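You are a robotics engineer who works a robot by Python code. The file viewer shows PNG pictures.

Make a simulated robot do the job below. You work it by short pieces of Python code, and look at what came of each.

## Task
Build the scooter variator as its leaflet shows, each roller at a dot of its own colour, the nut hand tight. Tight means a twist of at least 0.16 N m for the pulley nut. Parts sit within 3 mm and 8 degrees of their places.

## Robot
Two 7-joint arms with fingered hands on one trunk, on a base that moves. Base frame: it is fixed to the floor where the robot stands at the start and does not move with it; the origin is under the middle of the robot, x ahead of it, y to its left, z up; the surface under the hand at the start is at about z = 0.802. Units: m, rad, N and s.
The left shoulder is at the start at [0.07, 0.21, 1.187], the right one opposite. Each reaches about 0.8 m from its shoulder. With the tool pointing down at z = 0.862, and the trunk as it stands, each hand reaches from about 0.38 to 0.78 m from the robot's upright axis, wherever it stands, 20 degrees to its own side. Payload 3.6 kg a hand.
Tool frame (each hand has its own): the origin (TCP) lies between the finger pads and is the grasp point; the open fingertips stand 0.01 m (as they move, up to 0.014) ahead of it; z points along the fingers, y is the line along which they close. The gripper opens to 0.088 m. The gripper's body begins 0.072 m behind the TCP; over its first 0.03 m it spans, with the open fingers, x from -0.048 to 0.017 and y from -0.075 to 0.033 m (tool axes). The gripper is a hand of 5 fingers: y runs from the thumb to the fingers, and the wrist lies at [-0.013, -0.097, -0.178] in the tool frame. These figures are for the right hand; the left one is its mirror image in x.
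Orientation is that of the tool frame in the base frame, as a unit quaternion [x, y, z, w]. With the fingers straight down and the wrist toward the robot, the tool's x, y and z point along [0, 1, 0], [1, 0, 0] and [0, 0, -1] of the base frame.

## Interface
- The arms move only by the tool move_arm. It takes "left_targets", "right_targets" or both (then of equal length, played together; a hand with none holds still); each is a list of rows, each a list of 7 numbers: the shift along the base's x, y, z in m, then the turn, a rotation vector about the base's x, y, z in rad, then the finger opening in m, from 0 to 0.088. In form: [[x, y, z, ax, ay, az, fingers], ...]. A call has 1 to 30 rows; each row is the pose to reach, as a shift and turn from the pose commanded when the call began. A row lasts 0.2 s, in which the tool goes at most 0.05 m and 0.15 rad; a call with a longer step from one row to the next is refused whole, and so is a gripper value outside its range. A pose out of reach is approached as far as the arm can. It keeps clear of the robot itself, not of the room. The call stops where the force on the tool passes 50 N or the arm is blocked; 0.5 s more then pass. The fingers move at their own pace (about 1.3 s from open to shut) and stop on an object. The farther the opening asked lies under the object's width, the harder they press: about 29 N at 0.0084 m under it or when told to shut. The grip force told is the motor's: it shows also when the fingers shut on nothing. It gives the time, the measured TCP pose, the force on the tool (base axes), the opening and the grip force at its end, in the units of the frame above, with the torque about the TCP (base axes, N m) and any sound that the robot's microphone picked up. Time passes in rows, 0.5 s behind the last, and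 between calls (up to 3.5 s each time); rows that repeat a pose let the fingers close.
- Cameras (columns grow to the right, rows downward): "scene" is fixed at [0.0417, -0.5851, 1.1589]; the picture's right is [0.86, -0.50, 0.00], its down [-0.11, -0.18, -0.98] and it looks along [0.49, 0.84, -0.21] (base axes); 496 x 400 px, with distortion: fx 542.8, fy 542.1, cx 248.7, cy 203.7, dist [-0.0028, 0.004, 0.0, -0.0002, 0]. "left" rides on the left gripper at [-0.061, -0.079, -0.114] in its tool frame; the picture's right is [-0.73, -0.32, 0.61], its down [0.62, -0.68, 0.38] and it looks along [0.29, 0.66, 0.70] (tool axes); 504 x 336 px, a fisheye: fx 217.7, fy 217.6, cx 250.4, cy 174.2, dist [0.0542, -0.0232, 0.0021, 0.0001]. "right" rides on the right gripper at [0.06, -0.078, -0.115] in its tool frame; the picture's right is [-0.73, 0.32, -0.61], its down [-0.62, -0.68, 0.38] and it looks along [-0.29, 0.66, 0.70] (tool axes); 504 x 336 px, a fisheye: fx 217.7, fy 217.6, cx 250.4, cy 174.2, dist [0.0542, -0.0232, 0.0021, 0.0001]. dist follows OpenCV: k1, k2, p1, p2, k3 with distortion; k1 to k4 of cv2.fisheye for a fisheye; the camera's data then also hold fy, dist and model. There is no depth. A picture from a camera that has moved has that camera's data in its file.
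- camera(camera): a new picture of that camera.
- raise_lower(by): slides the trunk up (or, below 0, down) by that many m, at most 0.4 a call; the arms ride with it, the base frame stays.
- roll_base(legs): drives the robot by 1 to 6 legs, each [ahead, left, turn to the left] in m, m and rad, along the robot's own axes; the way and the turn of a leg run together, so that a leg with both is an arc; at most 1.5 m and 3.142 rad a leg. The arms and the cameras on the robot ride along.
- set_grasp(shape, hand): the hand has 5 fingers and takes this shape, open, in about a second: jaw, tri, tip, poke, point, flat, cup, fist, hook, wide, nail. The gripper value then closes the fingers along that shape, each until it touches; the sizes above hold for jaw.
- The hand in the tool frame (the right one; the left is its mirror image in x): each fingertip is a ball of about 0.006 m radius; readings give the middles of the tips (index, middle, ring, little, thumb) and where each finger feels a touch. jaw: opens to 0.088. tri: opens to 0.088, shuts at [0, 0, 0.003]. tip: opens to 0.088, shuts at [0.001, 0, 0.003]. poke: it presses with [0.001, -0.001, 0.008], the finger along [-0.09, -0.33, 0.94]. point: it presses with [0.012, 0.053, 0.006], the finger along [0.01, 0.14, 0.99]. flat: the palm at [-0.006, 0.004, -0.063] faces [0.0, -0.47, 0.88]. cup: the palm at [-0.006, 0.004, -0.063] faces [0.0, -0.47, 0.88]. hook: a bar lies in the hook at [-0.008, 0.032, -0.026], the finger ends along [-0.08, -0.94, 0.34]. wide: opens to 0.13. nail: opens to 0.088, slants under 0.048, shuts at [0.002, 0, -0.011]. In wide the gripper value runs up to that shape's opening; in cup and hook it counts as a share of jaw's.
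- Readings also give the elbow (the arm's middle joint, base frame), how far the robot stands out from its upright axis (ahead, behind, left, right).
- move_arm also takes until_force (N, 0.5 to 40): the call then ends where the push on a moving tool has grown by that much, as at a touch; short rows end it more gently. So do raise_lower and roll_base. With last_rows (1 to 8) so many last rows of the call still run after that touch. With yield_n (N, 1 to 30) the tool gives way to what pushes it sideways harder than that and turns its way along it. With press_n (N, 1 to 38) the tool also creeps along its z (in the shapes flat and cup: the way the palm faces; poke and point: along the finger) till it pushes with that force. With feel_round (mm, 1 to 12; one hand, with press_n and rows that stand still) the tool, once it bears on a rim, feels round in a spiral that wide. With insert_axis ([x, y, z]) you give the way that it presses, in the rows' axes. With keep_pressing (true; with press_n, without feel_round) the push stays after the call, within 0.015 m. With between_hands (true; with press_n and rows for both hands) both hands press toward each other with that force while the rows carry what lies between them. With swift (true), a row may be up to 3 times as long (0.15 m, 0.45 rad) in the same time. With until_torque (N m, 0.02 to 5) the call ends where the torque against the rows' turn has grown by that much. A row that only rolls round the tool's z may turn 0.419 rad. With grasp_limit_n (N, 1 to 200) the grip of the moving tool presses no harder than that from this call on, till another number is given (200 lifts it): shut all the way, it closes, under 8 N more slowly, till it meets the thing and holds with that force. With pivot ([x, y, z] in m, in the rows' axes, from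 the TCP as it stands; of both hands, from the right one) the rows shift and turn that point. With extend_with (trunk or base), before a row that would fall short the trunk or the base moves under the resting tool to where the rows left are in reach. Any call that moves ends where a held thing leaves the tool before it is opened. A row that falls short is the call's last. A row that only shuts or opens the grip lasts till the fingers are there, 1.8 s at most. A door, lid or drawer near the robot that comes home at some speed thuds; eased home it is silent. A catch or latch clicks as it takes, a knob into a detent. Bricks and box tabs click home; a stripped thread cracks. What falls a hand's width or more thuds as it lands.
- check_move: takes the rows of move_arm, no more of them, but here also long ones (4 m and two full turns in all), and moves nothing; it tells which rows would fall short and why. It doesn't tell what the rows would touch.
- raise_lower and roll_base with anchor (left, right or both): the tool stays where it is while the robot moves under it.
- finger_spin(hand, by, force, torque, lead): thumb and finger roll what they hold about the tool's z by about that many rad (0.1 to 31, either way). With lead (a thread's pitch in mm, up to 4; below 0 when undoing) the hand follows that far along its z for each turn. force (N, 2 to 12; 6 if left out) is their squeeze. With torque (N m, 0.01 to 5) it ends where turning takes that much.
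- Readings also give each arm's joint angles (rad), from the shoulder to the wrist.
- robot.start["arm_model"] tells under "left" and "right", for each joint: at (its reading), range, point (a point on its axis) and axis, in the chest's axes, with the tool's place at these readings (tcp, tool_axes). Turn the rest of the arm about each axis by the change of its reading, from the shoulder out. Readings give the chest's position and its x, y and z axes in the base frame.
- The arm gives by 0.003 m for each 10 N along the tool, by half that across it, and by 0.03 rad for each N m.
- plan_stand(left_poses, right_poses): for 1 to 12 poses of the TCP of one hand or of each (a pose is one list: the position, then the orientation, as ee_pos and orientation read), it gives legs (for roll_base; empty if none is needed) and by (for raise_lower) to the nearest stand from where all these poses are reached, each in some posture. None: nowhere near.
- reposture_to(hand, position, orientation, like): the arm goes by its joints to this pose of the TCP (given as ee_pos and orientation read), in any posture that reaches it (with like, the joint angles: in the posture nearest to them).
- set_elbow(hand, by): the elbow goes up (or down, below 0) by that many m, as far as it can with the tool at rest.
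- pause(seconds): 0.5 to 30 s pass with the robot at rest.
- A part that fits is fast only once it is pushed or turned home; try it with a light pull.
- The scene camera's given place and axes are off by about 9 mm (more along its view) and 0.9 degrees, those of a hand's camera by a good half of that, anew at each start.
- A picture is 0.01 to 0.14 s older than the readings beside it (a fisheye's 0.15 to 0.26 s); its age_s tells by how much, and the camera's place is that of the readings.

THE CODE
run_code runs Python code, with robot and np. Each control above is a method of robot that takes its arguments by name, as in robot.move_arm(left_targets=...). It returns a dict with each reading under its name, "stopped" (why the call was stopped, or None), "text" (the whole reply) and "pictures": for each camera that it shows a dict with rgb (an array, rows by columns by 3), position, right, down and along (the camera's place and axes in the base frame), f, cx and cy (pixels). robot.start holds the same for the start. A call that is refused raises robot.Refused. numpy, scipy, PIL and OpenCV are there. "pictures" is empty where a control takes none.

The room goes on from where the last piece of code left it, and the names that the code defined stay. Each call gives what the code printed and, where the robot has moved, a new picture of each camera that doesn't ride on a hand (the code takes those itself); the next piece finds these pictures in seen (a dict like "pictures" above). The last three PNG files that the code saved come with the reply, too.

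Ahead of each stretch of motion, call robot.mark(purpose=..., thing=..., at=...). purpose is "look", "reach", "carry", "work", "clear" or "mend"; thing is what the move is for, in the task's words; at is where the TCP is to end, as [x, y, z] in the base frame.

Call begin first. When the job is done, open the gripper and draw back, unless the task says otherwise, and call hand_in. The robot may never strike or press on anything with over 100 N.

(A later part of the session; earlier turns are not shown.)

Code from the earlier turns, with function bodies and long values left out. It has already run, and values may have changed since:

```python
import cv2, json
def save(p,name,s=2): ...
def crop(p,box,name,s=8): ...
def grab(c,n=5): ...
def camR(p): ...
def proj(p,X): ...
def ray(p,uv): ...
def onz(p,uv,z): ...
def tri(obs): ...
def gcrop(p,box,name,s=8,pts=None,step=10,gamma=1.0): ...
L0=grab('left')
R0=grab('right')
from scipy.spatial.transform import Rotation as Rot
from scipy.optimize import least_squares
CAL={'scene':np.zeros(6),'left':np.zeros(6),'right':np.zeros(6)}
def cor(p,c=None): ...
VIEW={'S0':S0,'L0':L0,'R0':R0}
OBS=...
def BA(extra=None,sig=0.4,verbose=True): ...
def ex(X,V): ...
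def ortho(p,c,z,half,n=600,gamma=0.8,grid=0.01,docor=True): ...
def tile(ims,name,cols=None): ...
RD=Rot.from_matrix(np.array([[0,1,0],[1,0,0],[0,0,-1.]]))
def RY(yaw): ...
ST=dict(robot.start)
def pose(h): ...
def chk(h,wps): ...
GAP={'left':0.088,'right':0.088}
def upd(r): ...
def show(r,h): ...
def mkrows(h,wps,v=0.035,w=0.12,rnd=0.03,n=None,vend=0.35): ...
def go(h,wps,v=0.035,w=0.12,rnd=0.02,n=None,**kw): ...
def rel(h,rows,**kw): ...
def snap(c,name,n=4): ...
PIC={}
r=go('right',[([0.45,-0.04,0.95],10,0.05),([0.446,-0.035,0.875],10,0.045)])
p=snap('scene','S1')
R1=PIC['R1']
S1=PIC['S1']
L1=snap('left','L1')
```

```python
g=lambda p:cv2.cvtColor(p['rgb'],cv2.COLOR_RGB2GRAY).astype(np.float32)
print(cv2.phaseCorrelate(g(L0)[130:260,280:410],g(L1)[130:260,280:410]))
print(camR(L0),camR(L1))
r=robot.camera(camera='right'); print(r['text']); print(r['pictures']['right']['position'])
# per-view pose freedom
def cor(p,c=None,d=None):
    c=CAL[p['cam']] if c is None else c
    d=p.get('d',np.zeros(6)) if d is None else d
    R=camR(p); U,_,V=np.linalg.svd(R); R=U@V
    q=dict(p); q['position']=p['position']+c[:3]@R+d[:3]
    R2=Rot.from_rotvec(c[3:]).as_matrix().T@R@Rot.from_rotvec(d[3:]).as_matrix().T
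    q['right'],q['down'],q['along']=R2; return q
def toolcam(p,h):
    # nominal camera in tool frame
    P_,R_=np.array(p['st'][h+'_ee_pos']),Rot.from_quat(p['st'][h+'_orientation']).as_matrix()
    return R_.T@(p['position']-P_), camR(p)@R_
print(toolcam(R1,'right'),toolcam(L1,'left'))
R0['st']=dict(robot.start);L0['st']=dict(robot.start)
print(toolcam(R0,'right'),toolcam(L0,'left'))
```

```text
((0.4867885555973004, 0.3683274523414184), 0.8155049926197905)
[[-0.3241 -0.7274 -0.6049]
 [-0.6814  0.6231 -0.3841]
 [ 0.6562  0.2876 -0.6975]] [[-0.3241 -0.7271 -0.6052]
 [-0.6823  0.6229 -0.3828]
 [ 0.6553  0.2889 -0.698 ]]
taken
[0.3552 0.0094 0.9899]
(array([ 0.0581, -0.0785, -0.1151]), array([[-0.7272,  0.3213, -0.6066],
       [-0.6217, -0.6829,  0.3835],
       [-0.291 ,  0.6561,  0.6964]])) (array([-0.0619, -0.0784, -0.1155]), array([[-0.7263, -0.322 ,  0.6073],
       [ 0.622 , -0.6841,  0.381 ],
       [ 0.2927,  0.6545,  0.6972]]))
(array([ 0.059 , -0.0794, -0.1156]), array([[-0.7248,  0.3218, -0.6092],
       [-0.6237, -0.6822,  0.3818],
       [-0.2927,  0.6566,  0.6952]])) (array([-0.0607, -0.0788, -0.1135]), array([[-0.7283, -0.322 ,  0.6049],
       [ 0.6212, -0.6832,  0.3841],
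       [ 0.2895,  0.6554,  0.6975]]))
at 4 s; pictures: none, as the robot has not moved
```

```python
MOUNT={'right':np.array([0.0603,-0.0785,-0.1148]),'left':np.array([-0.0607,-0.0787,-0.1144])}
MR={'right':np.array([[-0.7265,0.3217,-0.6072],[-0.6222,-0.6828,0.3828],[-0.2915,0.6560,0.6962]])}
U,_,V=np.linalg.svd(MR['right']); MR['right']=U@V
MR['left']=MR['right']*np.array([[1,-1,-1],[-1,1,1],[-1,1,1]])
def tool0(p):
    if 'T0' not in p:
        h=p['cam']; Ra=Rot.from_quat(p['st'][h+'_orientation']); Rb=Rot.from_matrix(camR(p).T@MR[h]); R=Rot.concatenate([Ra,Rb]).mean()
        p['T0']=(0.5*(np.array(p['st'][h+'_ee_pos'])+p['position']-R.apply(MOUNT[h])),R.as_matrix())
    return p['T0']
def toolT(p,d=None):
    d=p.get('d',np.zeros(6)) if d is None else d
    P_,R_=tool0(p); return P_+d[:3],Rot.from_rotvec(d[3:]).as_matrix()@R_
def cor(p,c=None,d=None):
    h=p['cam']; c=CAL[h] if c is None else c
    if h=='scene':
        R=camR(p); U,_,V=np.linalg.svd(R); R=U@V; pos=p['position']
    else:
        P_,R_=toolT(p,d); R=MR[h]@R_.T; pos=P_+R_@MOUNT[h]
    q=dict(p); q['position']=pos+c[:3]@R
    q['right'],q['down'],q['along']=Rot.from_rotvec(c[3:]).as_matrix().T@R; return q
def t2w(p,x,d=None):
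    P_,R_=toolT(p,d); return P_+np.array(x)@R_.T
VIEW.update(R1=R1,S1=S1,L1=L1)
for k,uv in dict(dA=(167.3,77.8),dB=(199.8,112.1),dC=(237.1,113),s1=(207.7,143.3),s2=(252,105),s3=(139.7,71),nut=(295.2,128),shaft=(231.6,51.6),leafc=(232.7,36.3),hub=(164.5,9.7),r2=(54.3,56.5),b3=(89,43.5),r3=(72.5,23)).items(): OBS[k]['R1']=uv
OBS['sleeve2']={'R1':(170,181.5),'S1':(270.8,320.1),'L1':(449,128.3)}
TOBS=[] # (view in which seen, hand view giving the tool pose, point in tool frame, uv, sigma)
TOBS+=[('R1','R1',[0.0075,0.0288,0.0028],(253.3,184.5),1.0),('R1','R1',[-0.0076,0.0286,0.0037],(267.3,195.5),1.0)]
TOBS+=[('S1','R1',[0.0075,0.0288,0.0028],(307.5,304.3),1.0),('S1','R1',[-0.0076,0.0286,0.0037],(316.3,307.7),1.0),('S1','R1',[0.0003,-0.0294,0.0028],(280.8,317),1.5)]
def BA(extra=None,sig=0.4,verbose=True):
    names=[n for n in OBS if len(OBS[n])>=2]; cams=['scene','left','right']; hv=[k for k,v in VIEW.items() if v['cam']!='scene']
    X0=np.array([tri([(cor(VIEW[v]),uv) for v,uv in OBS[n].items()])[0] for n in names]); nv=len(hv)
    by={v:[(i,OBS[n][v]) for i,n in enumerate(names) if v in OBS[n]] for v in VIEW}
    def res(x):
        Cc=dict(zip(cams,x[:18].reshape(3,6))); D=dict(zip(hv,x[18:18+6*nv].reshape(-1,6))); XA=x[18+6*nv:].reshape(-1,3); X=dict(zip(names,XA)); r=[]
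        V={k:cor(v,Cc[v['cam']],D.get(k)) for k,v in VIEW.items()}
        for v,l in by.items():
            if l: r+=list(((proj(V[v],XA[[i for i,_ in l]])-np.array([u for _,u in l]))/sig).ravel())
        for v,tv,pt,uv,s in TOBS: r+=list((proj(V[v],t2w(VIEW[tv],pt,D[tv]))[0]-uv)/s)
        r+=list(Cc['scene']/np.array([.005,.005,.008,.009,.009,.009]))
        for c in cams[1:]: r+=list(Cc[c]/np.array([.003,.003,.004,.005,.005,.005]))
        for k in hv: r+=list(D[k]/np.array([.0007,.0007,.0007,.002,.002,.002]))
        if extra: r+=list(extra(X,V))
        return np.array(r)
    s=least_squares(res,np.r_[np.concatenate([CAL[c] for c in cams]),np.concatenate([VIEW[k].get('d',np.zeros(6)) for k in hv]),X0.ravel()],x_scale=0.001,loss='soft_l1',f_scale=2,max_nfev=15)
    for i,c in enumerate(cams): CAL[c]=s.x[6*i:6*i+6]
    for i,k in enumerate(hv): VIEW[k]['d']=s.x[18+6*i:24+6*i]
    X=dict(zip(names,s.x[18+6*nv:].reshape(-1,3)))
    if verbose:
        print('cost',s.cost,CAL)
        for k in hv: print(k,VIEW[k]['d'],toolT(VIEW[k])[0])
        for n in names: print(n,X[n],{v:np.round(proj(cor(VIEW[v]),X[n])[0]-uv,1).tolist() for v,uv in OBS[n].items()})
        for v,tv,pt,uv,s in TOBS: print(v,pt,np.round(proj(cor(VIEW[v]),t2w(VIEW[tv],pt))[0]-uv,1))
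    return X
X=BA(ex)
```

```text
cost 29.488365380100838 {'scene': array([ 0.0084, -0.0078,  0.0042, -0.0024, -0.0063, -0.0142]), 'left': array([-0.0055, -0.0021, -0.0024,  0.0088, -0.0073,  0.0051]), 'right': array([-0.0006, -0.003 ,  0.0029, -0.0046, -0.0046, -0.0092])}
L0 [ 0.      0.0001  0.0002  0.0008 -0.0007 -0.001 ] [0.3985 0.2855 1.067 ]
R0 [-0.0005 -0.0002 -0.     -0.0009  0.0014 -0.0006] [ 0.5511 -0.1411  1.1226]
R1 [ 0.0002  0.0001 -0.0004  0.0003  0.0001  0.0012] [ 0.4432 -0.0357  0.8748]
L1 [ 0.0001 -0.      0.0001 -0.0002 -0.0002  0.0002] [0.3968 0.2858 1.0662]
dA [0.5211 0.1091 0.8267] {'S0': [0.1, 0.1], 'R0': [-0.2, -0.2], 'L0': [0.2, 0.2], 'R1': [0.1, 0.0]}
dB [0.5237 0.0567 0.8266] {'S0': [0.0, 0.0], 'R0': [-0.0, 0.0], 'L0': [0.2, 0.1], 'R1': [0.1, -0.1]}
dC [0.5704 0.0326 0.8267] {'S0': [-0.0, -0.0], 'R0': [0.2, 0.0], 'R1': [-0.1, 0.0]}
dD [0.6146 0.0609 0.8266] {'S0': [0.1, -0.1], 'R0': [-0.1, 0.1]}
s1 [0.5143 0.0264 0.8135] {'S0': [0.4, -0.1], 'R0': [-0.0, 0.1], 'L0': [-0.1, 0.4], 'R1': [-0.1, 0.1]}
s2 [0.6261 0.0313 0.8135] {'S0': [0.2, -0.7], 'R0': [0.1, 0.1], 'R1': [-0.4, 0.2]}
s3 [0.5091 0.1382 0.8135] {'S0': [-0.5, -0.7], 'R0': [0.1, -0.1], 'L0': [-0.2, 0.1], 'R1': [0.3, 0.5]}
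s4 [0.622  0.1436 0.8135] {'R0': [-0.0, 0.0], 'L0': [-0.0, -0.0]}
sleeve [ 0.4492 -0.0321  0.837 ] {'S0': [0.2, 0.2], 'R0': [-0.4, 0.1], 'L0': [-0.1, -0.2]}
nut [ 0.6779 -0.0404  0.8169] {'S0': [-0.0, 0.0], 'R0': [0.3, -0.0], 'L0': [0.3, 0.1], 'R1': [-0.1, -0.2]}
hub [0.6278 0.2435 0.8162] {'S0': [-0.2, 0.1], 'R0': [-0.2, 0.2], 'L0': [-0.3, 0.0], 'R1': [0.4, 0.1]}
shaft [0.5685 0.0852 0.8777] {'S0': [0.0, -0.1], 'L0': [-0.0, -0.1], 'R1': [-0.1, 0.0]}
leafc [0.7597 0.1716 0.8039] {'S0': [-0.3, 0.7], 'L0': [-0.1, -0.6], 'R0': [0.3, 0.1], 'R1': [-0.1, -0.6]}
r1 [0.4269 0.2824 0.821 ] {'S0': [0.1, -0.1], 'L0': [0.0, 0.1]}
b1 [0.4289 0.2388 0.821 ] {'S0': [-0.1, 0.0], 'L0': [-0.0, -0.1]}
r2 [0.4313 0.1944 0.8209] {'S0': [0.1, 0.1], 'L0': [0.1, -0.2], 'R1': [-0.2, -0.2]}
b2 [0.4694 0.2836 0.821 ] {'S0': [0.1, 0.0], 'L0': [0.0, 0.1]}
r3 [0.4715 0.2409 0.821 ] {'S0': [0.0, 0.1], 'L0': [-0.1, -0.1], 'R1': [-0.1, 0.1]}
b3 [0.4734 0.1957 0.821 ] {'S0': [-0.1, 0.1], 'L0': [0.0, -0.1], 'R1': [0.0, -0.1]}
sleeve2 [0.4385 0.0203 0.8373] {'R1': [0.1, -0.0], 'S1': [-0.2, 0.1], 'L1': [-0.0, -0.1]}
R1 [0.0075, 0.0288, 0.0028] [ 0.7 -1.2]
R1 [-0.0076, 0.0286, 0.0037] [-0.2  0.3]
S1 [0.0075, 0.0288, 0.0028] [ 0.3 -0.4]
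S1 [-0.0076, 0.0286, 0.0037] [-0.5  0.3]
S1 [0.0003, -0.0294, 0.0028] [-0.5 -0.3]
at 4 s; pictures: none, as the robot has not moved
```

```python
EST={}
def pose(h):
    if h in EST: return EST[h]
    return np.array(ST[h+'_ee_pos']),Rot.from_quat(ST[h+'_orientation'])
def setest(p):
    P_,R_=toolT(p); EST[p['cam']]=(P_,Rot.from_matrix(R_))
def mv(h,rows,**kw):
    p0,R0_=pose(h); rows=np.array(rows,float); GAP[h]=rows[-1][6]
    r=upd(robot.move_arm(**{h+'_targets':rows.tolist()},**kw))
    pm,Rm=np.array(r[h+'_ee_pos']),Rot.from_quat(r[h+'_orientation'])
    if r['stopped'] is None and not any(k in kw for k in ['press_n','yield_n','pivot','until_force','until_torque']):
        pc=p0+rows[-1,:3]; Rc=Rot.from_rotvec(rows[-1,3:6])*R0_
        print('   meas-cmd mm',np.round((pm-pc)*1000,1),'rot',np.round((Rm*Rc.inv()).as_rotvec(),4))
        EST[h]=(pc+0.3*(pm-pc),Rot.concatenate([Rc,Rm]).mean([0.7,0.3]))
    else: EST[h]=(pm,Rm)
    show(r,h); return r
def go(h,wps,v=0.035,w=0.12,rnd=0.02,n=None,**kw): return mv(h,mkrows(h,wps,v,w,rnd,n),**kw)
def grip(h,g,**kw): return mv(h,[[0,0,0,0,0,0,g]],**kw)
setest(R1)
robot.mark(purpose='reach',thing='sleeve',at=[0.4385,0.0203,0.8335])
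r=go('right',[([0.4385,0.0203,0.868],10,0.042),([0.4385,0.0203,0.8335],10,0.042)],v=0.02,rnd=0.012)
R2=snap('right','R2');S2=snap('scene','S2')
gcrop(R2,(120,20,350,300),'a.png',5,gamma=0.7,pts=proj(cor(R2),[X[k] for k in ['sleeve2','dA','dB','s1','s3']]))
gcrop(S2,(230,280,320,355),'b.png',12,gamma=0.7,step=5)
```

```text
meas-cmd mm [0.4 0.3 0.8] rot [ 0.0039  0.0046 -0.0032]
right t 6.4 stop None pos [0.4386 0.0204 0.8337] yaw 9.9 z [-0.0014  0.0012 -1.    ] F [-0.5, -0.8, -0.1] T [-0.03, 0.01, 0.0] gap 0.0427 grip 0.0
    right_fingertips: [[0.0075, 0.0269, 0.0029], [-0.0076, 0.0286, 0.0037], [-0.0206, -0.0057, -0.0463], [-0.0308, -0.0076, -0.0523], [-0.0002, -0.0277, 0.0036]]
    right joints allow a turn about the tool's z of: [1.92, -1.222]
at 6 s; pictures: scene, a.png, b.png
```

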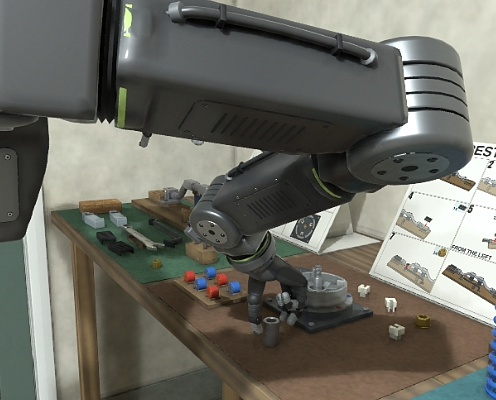

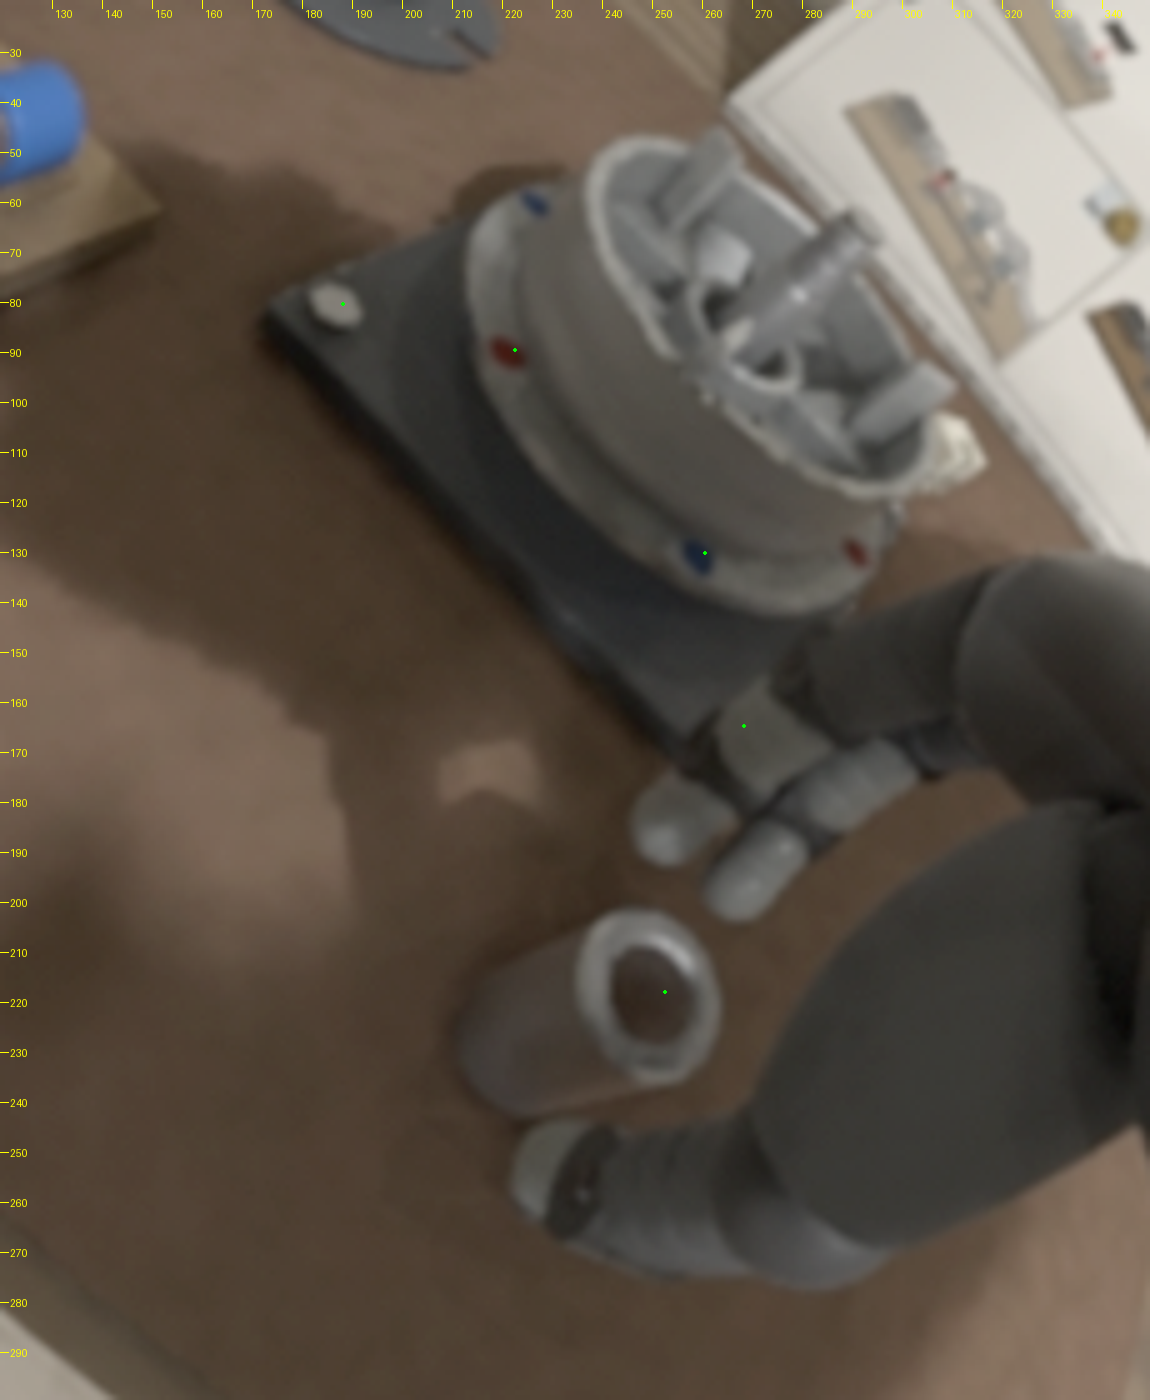

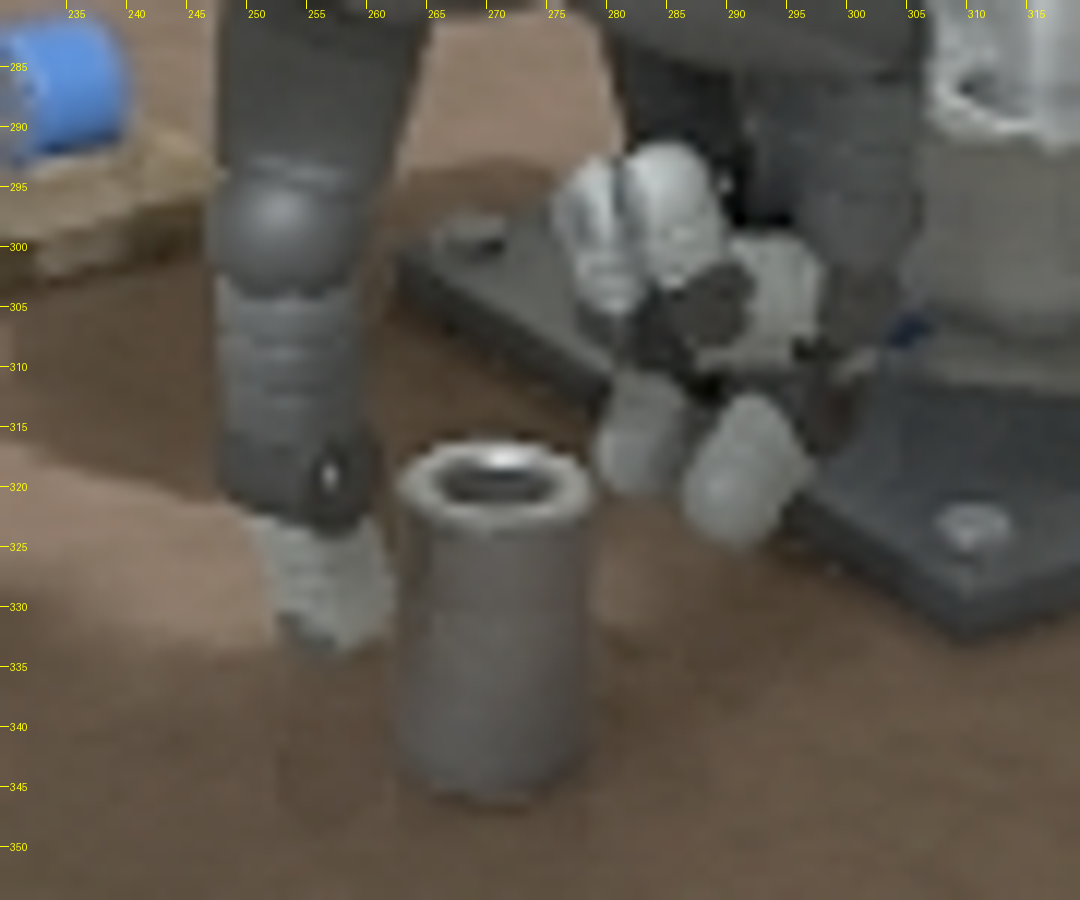

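```python
VIEW.update(R2=R2,S2=S2)
for k,uv in dict(dA=(221.2,90),dB=(259,131),dC=(290.6,130),s3=(186.6,80.4),leafc=(264.6,39.6),sleeve2=(249.2,218.8),shaft=(291.7,65.2)).items(): OBS[k]['R2']=uv
OBS['dF']={'R2':(226.6,60),'L0':(358.4,131.4),'R1':(177.8,52)}
TOBS+=[('R2','R2',[0.0075,0.0275,0.0029],(253.2,185),1.0),('R2','R2',[-0.0076,0.0286,0.0037],(267.3,196.5),1.0)]
TOBS+=[('S2','R2',[0.0075,0.0275,0.0029],(282.8,317.3),1.0),('S2','R2',[-0.0076,0.0286,0.0037],(290.3,321),1.0),('S2','R2',[-0.0002,-0.0277,0.0036],(257.3,329),1.5)]
def ex(X,V):
    r=[]
    for g in (['dA','dB','dC','dD','dF'],['s1','s2','s3','s4'],['r1','r2','r3','b1','b2','b3']):
        z=np.array([X[k][2] for k in g]); r+=list((z-z.mean())/0.0002)
    r.append((X['leafc'][2]-0.803)/0.003)
    return r
X=BA(ex)
P_,R_=toolT(R2); print(R_.T@(X['sleeve2']-P_))
```

```text
cost 41.99537988721626 {'scene': array([ 0.0083, -0.007 ,  0.0035, -0.0019, -0.0075, -0.015 ]), 'left': array([-0.0065, -0.0009, -0.0026,  0.0082, -0.0063,  0.005 ]), 'right': array([-0.0005, -0.0038,  0.002 , -0.0069, -0.005 , -0.0114])}
L0 [-0.0001  0.0001  0.0002  0.0005 -0.0006 -0.0011] [0.3985 0.2855 1.067 ]
R0 [-0.0004 -0.      0.     -0.0002  0.001  -0.0005] [ 0.5512 -0.1409  1.1227]
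R1 [-0.0003  0.0002 -0.0011  0.0006 -0.0001  0.0006] [ 0.4427 -0.0355  0.8742]
L1 [ 0.0001  0.      0.     -0.     -0.0002  0.0003] [0.3968 0.2858 1.0662]
R2 [ 0.0005 -0.0003  0.0005 -0.0013  0.0008  0.0003] [0.4397 0.0194 0.8349]
dA [0.5203 0.1097 0.8264] {'S0': [0.0, -0.0], 'R0': [-0.1, -0.2], 'L0': [0.3, 0.1], 'R1': [0.1, -0.1], 'R2': [-0.1, 0.1]}
dB [0.5228 0.0572 0.8264] {'S0': [-0.1, -0.1], 'R0': [-0.0, 0.1], 'L0': [0.4, 0.0], 'R1': [0.1, -0.1], 'R2': [0.1, -0.2]}
dC [0.5696 0.033  0.8264] {'S0': [-0.0, -0.1], 'R0': [0.1, 0.1], 'R1': [-0.1, -0.0], 'R2': [0.1, -0.0]}
dD [0.6138 0.0614 0.8264] {'S0': [0.2, -0.2], 'R0': [-0.2, 0.1]}
s1 [0.5136 0.0269 0.8131] {'S0': [0.3, -0.1], 'R0': [0.1, 0.0], 'L0': [-0.0, 0.4], 'R1': [-0.1, 0.1]}
s2 [0.6255 0.0318 0.8131] {'S0': [0.3, -0.6], 'R0': [0.1, 0.1], 'R1': [-0.4, 0.2]}
s3 [0.5083 0.1391 0.813 ] {'S0': [-0.6, -0.8], 'R0': [0.1, -0.2], 'L0': [-0.2, 0.1], 'R1': [0.2, 0.3], 'R2': [0.0, 0.2]}
s4 [0.6213 0.1445 0.8131] {'R0': [-0.1, 0.0], 'L0': [-0.0, -0.1]}
sleeve [ 0.4484 -0.0318  0.8365] {'S0': [0.1, 0.2], 'R0': [-0.4, 0.0], 'L0': [-0.0, -0.2]}
nut [ 0.6772 -0.04    0.8165] {'S0': [-0.0, 0.1], 'R0': [0.2, 0.0], 'L0': [0.3, 0.0], 'R1': [-0.1, -0.3]}
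hub [0.6272 0.2444 0.8155] {'S0': [-0.1, 0.2], 'R0': [-0.2, 0.2], 'L0': [-0.3, 0.0], 'R1': [0.3, -0.1]}
shaft [0.568  0.0859 0.8769] {'S0': [0.1, 0.2], 'L0': [0.0, -0.1], 'R1': [-0.4, 0.3], 'R2': [0.3, -0.4]}
leafc [0.7588 0.1725 0.8039] {'S0': [-0.3, 0.6], 'L0': [-0.1, -0.7], 'R0': [0.2, -0.0], 'R1': [-0.1, -1.1], 'R2': [-0.0, 0.4]}
r1 [0.4261 0.2836 0.8202] {'S0': [0.1, -0.1], 'L0': [0.0, 0.1]}
b1 [0.4281 0.2399 0.8202] {'S0': [-0.1, 0.0], 'L0': [-0.0, -0.1]}
r2 [0.4306 0.1954 0.8202] {'S0': [0.1, 0.1], 'L0': [0.1, -0.2], 'R1': [-0.2, -0.2]}
b2 [0.4686 0.2848 0.8202] {'S0': [0.1, 0.0], 'L0': [0.0, 0.1]}
r3 [0.4708 0.2419 0.8203] {'S0': [0.0, 0.1], 'L0': [-0.1, -0.1], 'R1': [-0.1, 0.1]}
b3 [0.4728 0.1966 0.8202] {'S0': [-0.0, 0.1], 'L0': [0.0, -0.1], 'R1': [-0.0, -0.1]}
sleeve2 [0.4379 0.021  0.8364] {'R1': [-0.2, -0.0], 'S1': [-0.2, 0.3], 'L1': [-0.1, -0.0], 'R2': [0.2, -0.1]}
dF [0.5638 0.139  0.8266] {'R2': [-0.5, 0.0], 'L0': [-0.3, 0.7], 'R1': [1.0, 0.5]}
R1 [0.0075, 0.0288, 0.0028] [ 0.7 -0.7]
R1 [-0.0076, 0.0286, 0.0037] [-0.4  0.6]
S1 [0.0075, 0.0288, 0.0028] [ 0.5 -0.3]
S1 [-0.0076, 0.0286, 0.0037] [-0.3  0.5]
S1 [0.0003, -0.0294, 0.0028] [-0.3 -0.2]
R2 [0.0075, 0.0275, 0.0029] [0.1 0. ]
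R2 [-0.0076, 0.0286, 0.0037] [-0.4 -0.4]
S2 [0.0075, 0.0275, 0.0029] [-0.1 -0.6]
S2 [-0.0076, 0.0286, 0.0037] [ 0.1 -0.5]
S2 [-0.0002, -0.0277, 0.0036] [0.2 0.1]
[ 0.0018 -0.0015 -0.0015]
at 6 s; pictures: none, as the robot has not moved
```

```python
setest(R2); d=X['sleeve2']-pose('right')[0]; d[2]=-0.0015; print(d)
r=mv('right',[list(d)+[0,0,0,0.032],list(d)+[0,0,0,0.026],list(d)+[0,0,0,0.0]],grasp_limit_n=12)
R3=snap('right','R3');S3=snap('scene','S3')
gcrop(R3,(190,160,310,280),'a.png',8,gamma=0.7)
gcrop(S3,(230,280,320,355),'b.png',12,gamma=0.7,step=5)
```

```text
[-0.0018  0.0015 -0.0015]
   meas-cmd mm [-0.3  0.7  0.6] rot [ 0.0017 -0.0014  0.0006]
right t 8.1 stop None pos [0.4378 0.0212 0.8336] yaw 10.0 z [-0.0043  0.0042 -1.    ] F [0.2, 0.5, -0.5] T [-0.01, 0.01, 0.0] gap 0.0179 grip 7.6
    left_mean force: [-0.04, -0.34, 0.04]
    right_mean force: [0.02, 0.0, -0.07]
    right_fingertips: [[0.0066, 0.0119, 0.0028], [-0.0073, 0.0141, 0.0033], [-0.0204, -0.0059, -0.0486], [-0.0298, -0.0069, -0.0526], [0.0001, -0.0175, 0.0023]]
    right_touch: [[0.0049, 0.0091, 0.004], [-0.0059, 0.0106, 0.0032], -, -, [-0.0005, -0.0122, 0.0024]]
    right joints allow a turn about the tool's z of: [1.92, -1.222]
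at 8 s; pictures: scene, a.png, b.png
```

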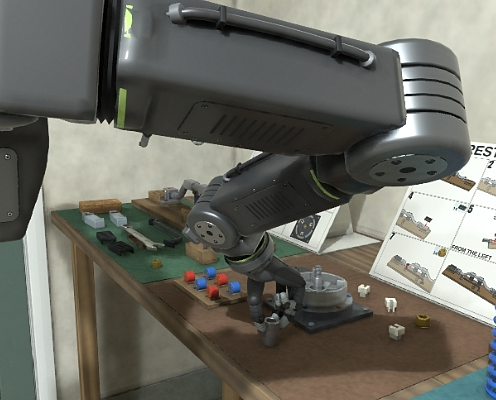

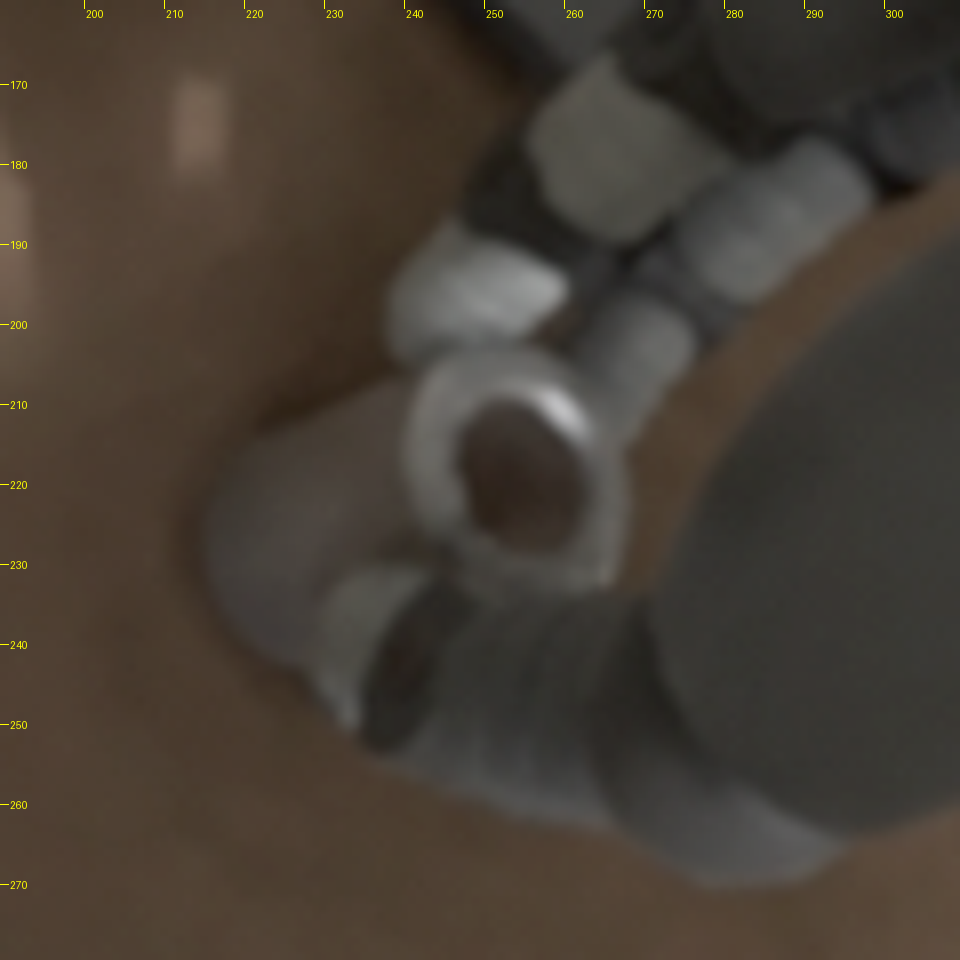

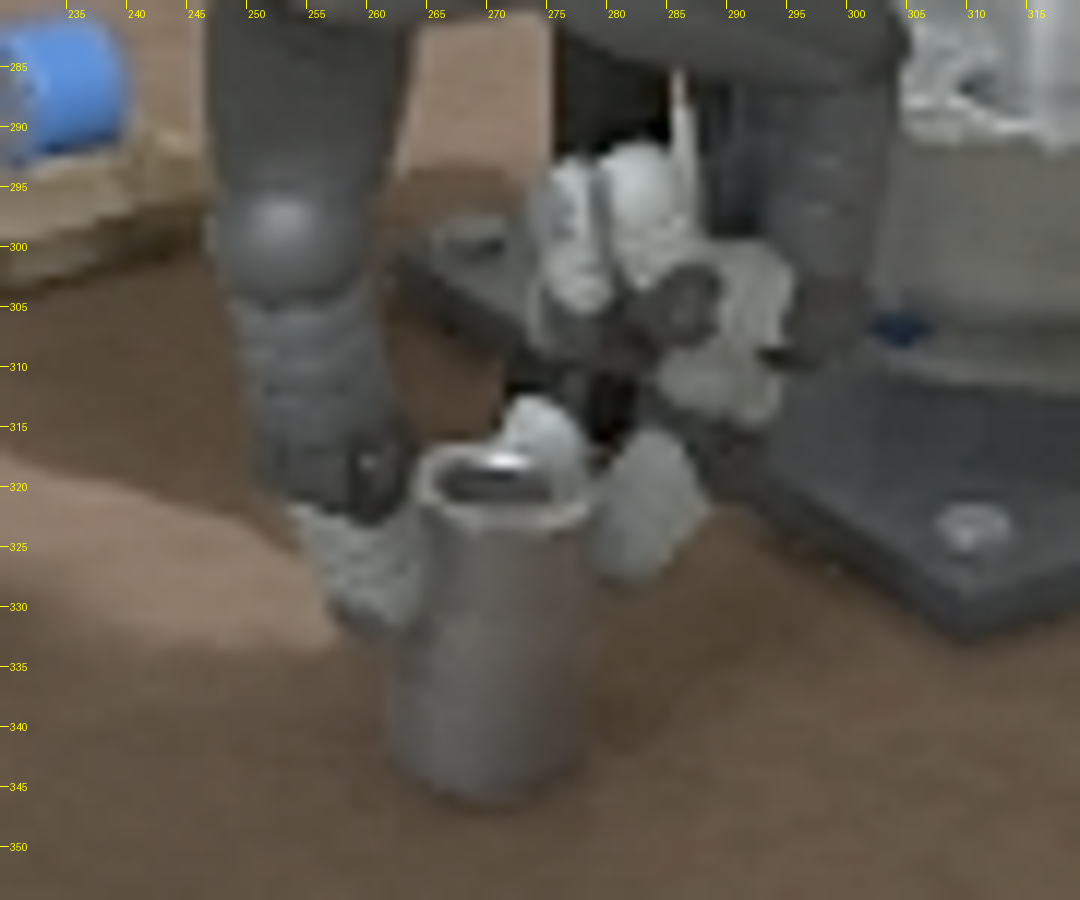

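```python
C=np.mean([X[k][:2] for k in ['dA','dD']],0); print(C, np.mean([X[k][:2] for k in ['dC','dF']],0),np.mean([X[k][:2] for k in ['s1','s2','s3','s4']],0))
C=np.array([0.5673,0.0857])
robot.mark(purpose='carry',thing='sleeve',at=[C[0],C[1],0.848])
r=go('right',[([0.438,0.021,0.875],10),([0.49,0.047,0.925],10),([C[0],C[1],0.925],10),([C[0],C[1],0.914],10)],v=0.028,rnd=0.018)
R4=snap('right','R4');S4=snap('scene','S4');L4=snap('left','L4')
gcrop(R4,(110,130,310,320),'a.png',7,gamma=0.7)
gcrop(S4,(280,215,360,315),'b.png',12,gamma=0.7,step=5)
gcrop(L4,(320,40,430,160),'c.png',9,gamma=0.7)
```

```text
[0.5671 0.0856] [0.5667 0.086 ] [0.5672 0.0856]
   meas-cmd mm [-0.8 -0.7 -0.9] rot [ 0.0002 -0.0028 -0.0004]
right t 10.7 stop None pos [0.5671 0.0855 0.9137] yaw 10.0 z [ 0.0008  0.0001 -1.    ] F [-0.3, 1.1, -1.2] T [0.01, -0.02, 0.0] gap 0.0164 grip 12.6
    right_fingertips: [[0.0082, 0.011, 0.003], [-0.0075, 0.0134, 0.0026], [-0.0207, -0.0042, -0.0554], [-0.0314, -0.004, -0.0587], [0.0001, -0.0158, 0.0013]]
    right_touch: [[0.0051, 0.0073, 0.0032], [-0.006, 0.0096, 0.0029], -, -, [-0.0009, -0.0114, 0.0018]]
    right joints allow a turn about the tool's z of: [1.047, -1.745]
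at 11 s; pictures: scene, a.png, b.png, c.png
```

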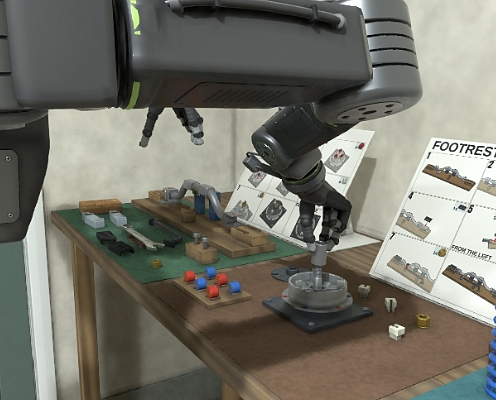

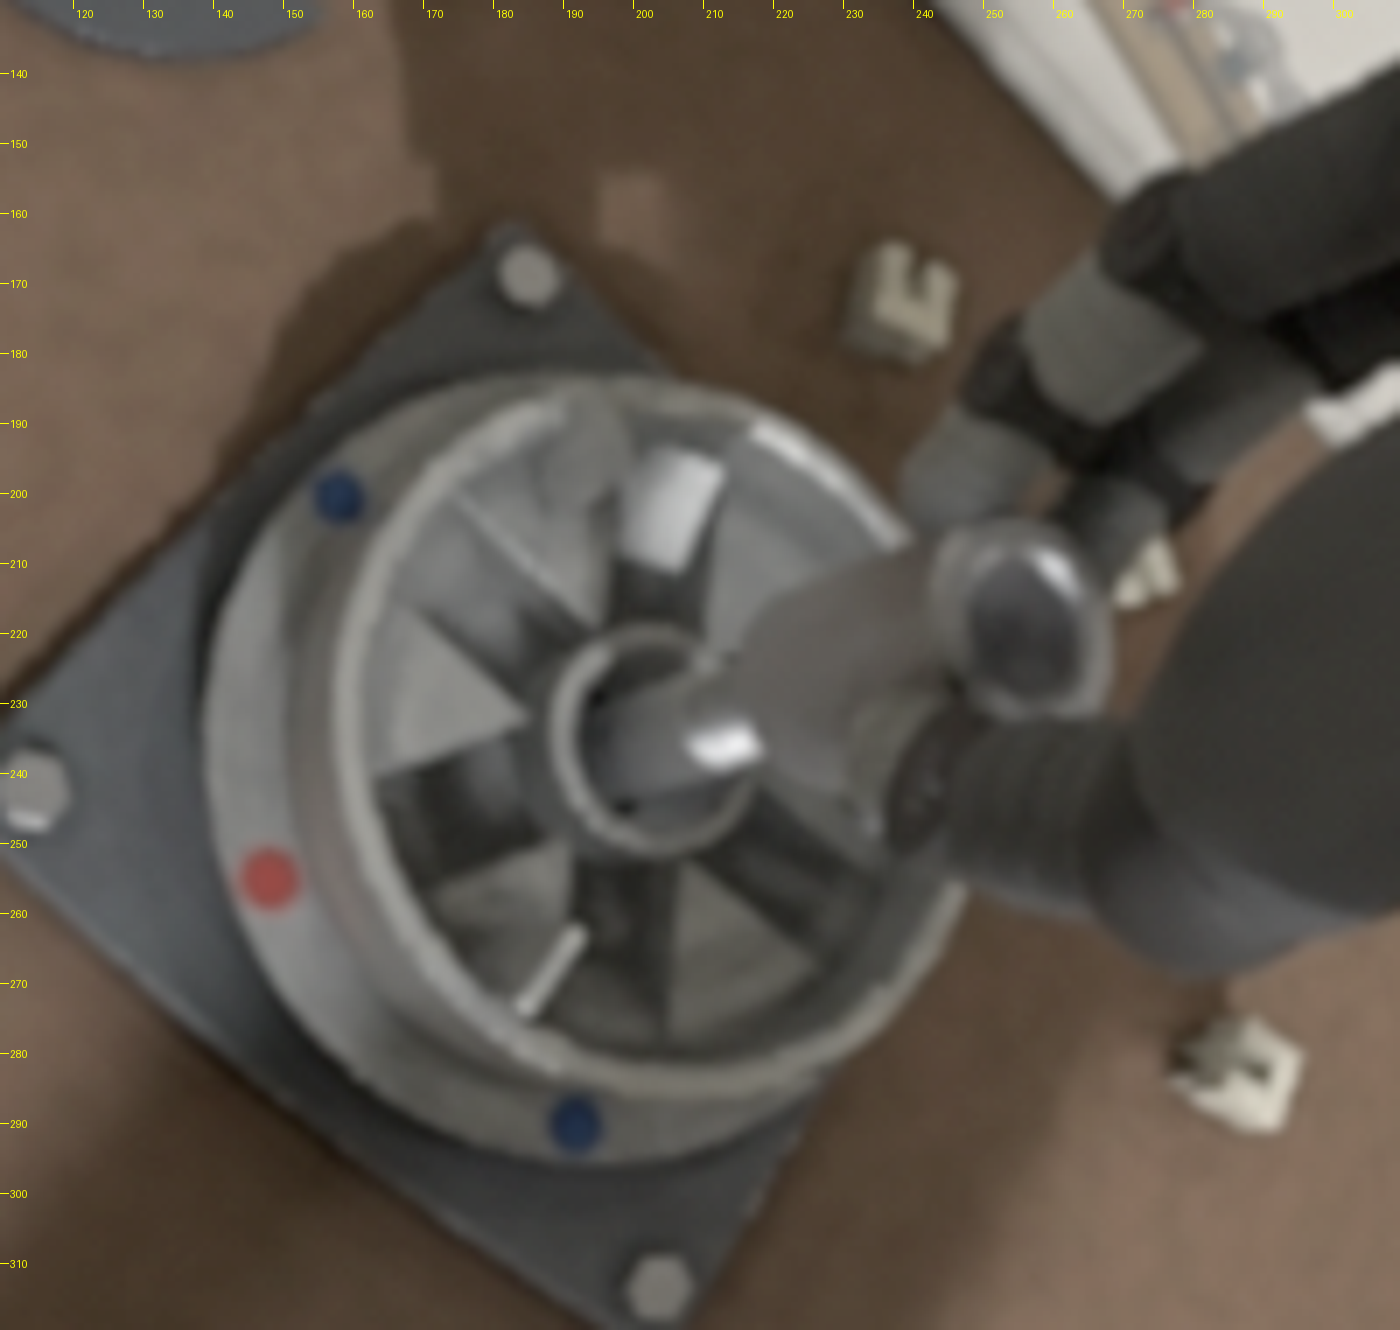

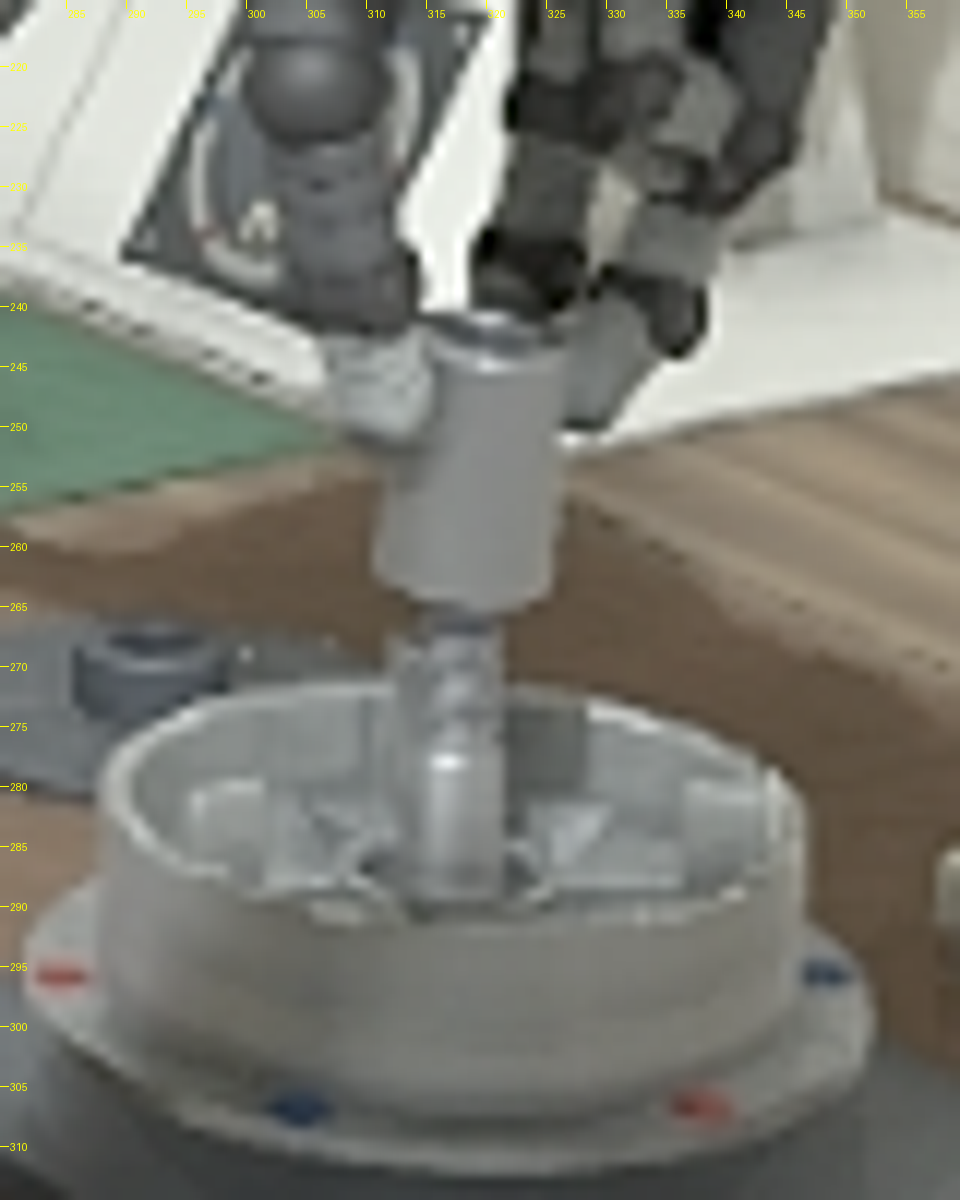

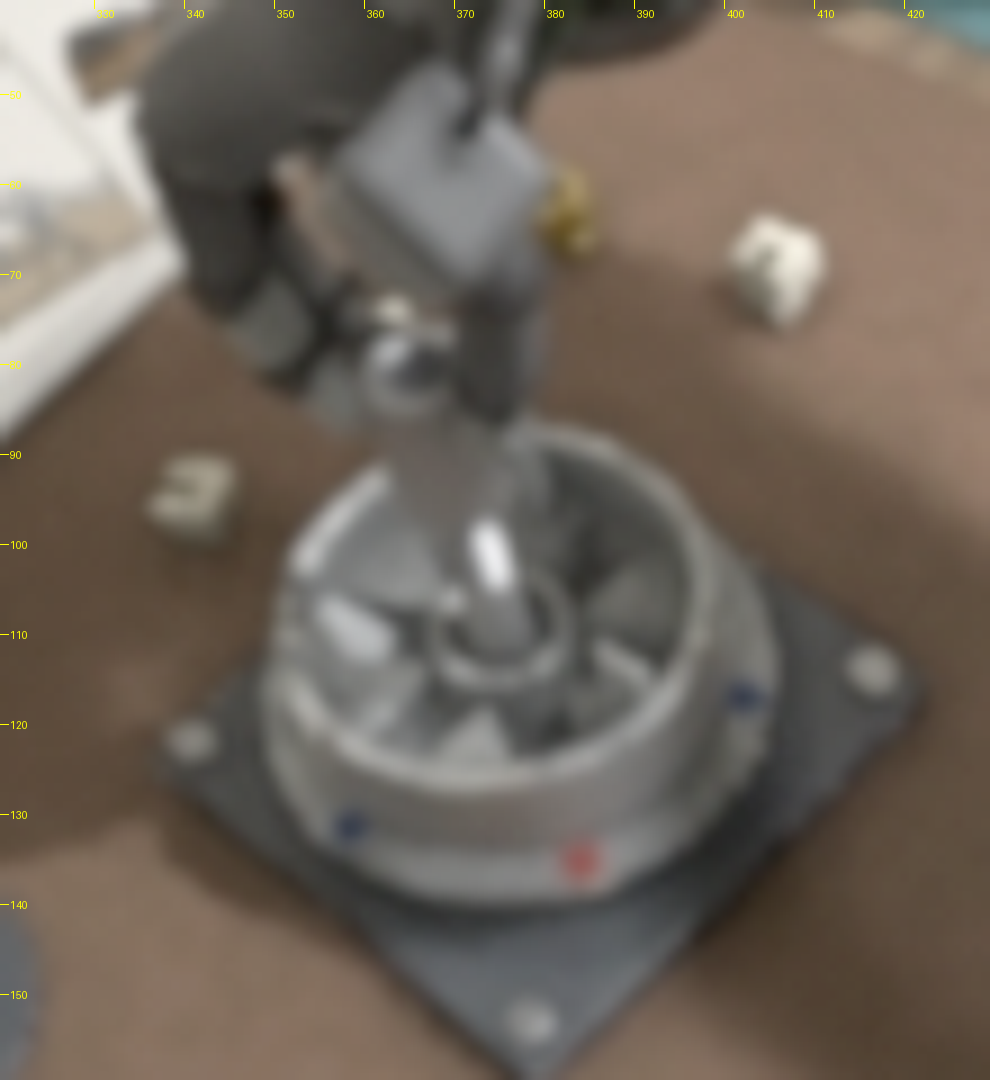

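```python
VIEW.update(R4=R4)
for k,uv in dict(dA=(147.9,255),dB=(191.8,290),dF=(157.8,200.5),s4=(185,168.7),s3=(114.3,242.3),s1=(203.7,313.3)).items(): OBS[k]['R4']=uv
OBS['dF'].pop('R1')
X=BA(ex,verbose=False)
print(CAL,R4['d'],toolT(R4)[0])
C=np.mean([np.mean([X[k][:2] for k in ['dA','dD']],0), np.mean([X[k][:2] for k in ['dC','dF']],0),np.mean([X[k][:2] for k in ['s1','s2','s3','s4']],0)],0); print(C,X['shaft'])
L4['d']=np.r_[toolT(L1)[0]-tool0(L4)[0],Rot.from_matrix(toolT(L1)[1]@tool0(L4)[1].T).as_rotvec()]
def circ(c,ax,r,n=40):
    ax=np.array(ax,float)/np.linalg.norm(ax); u=np.cross(ax,[1,0,0] if abs(ax[0])<.9 else [0,1,0]); u/=np.linalg.norm(u); w=np.cross(ax,u); t=np.linspace(0,2*np.pi,n,endpoint=False)
    return np.array(c)+r*(np.outer(np.cos(t),u)+np.outer(np.sin(t),w))
def cylsil(p,a,b,r):
    uv=proj(cor(p),np.r_[circ(a,b-a,r,60),circ(b,b-a,r,60),circ((a+b)/2,b-a,r,60)]); return cv2.convexHull(uv.astype(np.float32)).reshape(-1,2)
def sdist(h,pts): return np.array([cv2.pointPolygonTest(h.reshape(-1,1,2),(float(u),float(v)),True) for u,v in pts])
def fitcyl(a0,b0,r0,sil,ctr,L=None,fixr=False):
    def res(x):
        a,b,r=x[:3],x[3:6],x[6]; o=[]
        for p,pts in sil: o+=list(sdist(cylsil(p,a,b,r),pts))
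        for p,w,uv in ctr: o+=list(proj(cor(p),a if w==0 else b)[0]-uv)
        if L: o.append((np.linalg.norm(a-b)-L)/0.0005)
        if fixr: o.append((r-r0)/0.0001)
        return o
    s=least_squares(res,np.r_[a0,b0,r0],diff_step=None,jac=lambda x:np.array([(np.array(res(x+e))-np.array(res(x-e)))/2e-4 for e in np.eye(7)*1e-4]).T,x_scale=1e-3)
    print('rms',np.sqrt(np.mean(s.fun**2))); return s.x[:3],s.x[3:6],s.x[6]
a,b,rr=fitcyl(np.r_[C,0.917],np.r_[C,0.885],0.0105,[(S4,[(311.1,255),(310.6,260),(325.2,262),(325.9,255),(318.5,265.3),(326.6,247)]),(R4,[(220,214.6),(230,210.3),(214.8,225),(222,241.6),(268.3,222),(254,203.8)]),(L4,[(362.2,90),(365,96)])],[(R4,0,(255.6,219.3)),(S4,0,(320.3,242.6)),(L4,0,(365.3,80.3))],L=0.032)
print(a,b,rr,np.linalg.norm(a-b),np.degrees((a-b)/np.linalg.norm(a-b)))
m=np.r_[circ(a,a-b,rr),circ(b,a-b,rr),circ(np.r_[C,0.877],[0,0,1],0.005,16)]
tile([gcrop(R4,(190,185,290,265),None,7,gamma=0.7,pts=proj(cor(R4),m)),gcrop(S4,(295,230,345,280),None,12,gamma=0.7,pts=proj(cor(S4),m)),gcrop(L4,(345,65,395,115),None,12,gamma=0.7,pts=proj(cor(L4),m))],'a.png',2)
tile([ortho(R4,C,0.836,0.06,750),ortho(R4,C,0.860,0.06,750)],'b.png')
```

```text
{'scene': array([ 0.0079, -0.007 ,  0.0041, -0.002 , -0.0066, -0.0144]), 'left': array([-0.0059, -0.0012, -0.0022,  0.0088, -0.0064,  0.0054]), 'right': array([-0.0006, -0.0039,  0.0023, -0.0078, -0.0046, -0.0106])} [-0.      0.0004  0.0001  0.0004  0.0001 -0.0002] [0.567  0.0844 0.9137]
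[0.5671 0.0852] [0.568  0.0854 0.8768]
rms 0.4439076287193459
[0.5675 0.0824 0.9166] [0.5659 0.0842 0.8845] 0.011947205926218753 0.032132708942119094 [ 2.9331 -3.3165 57.1245]
at 11 s; pictures: a.png, b.png
```

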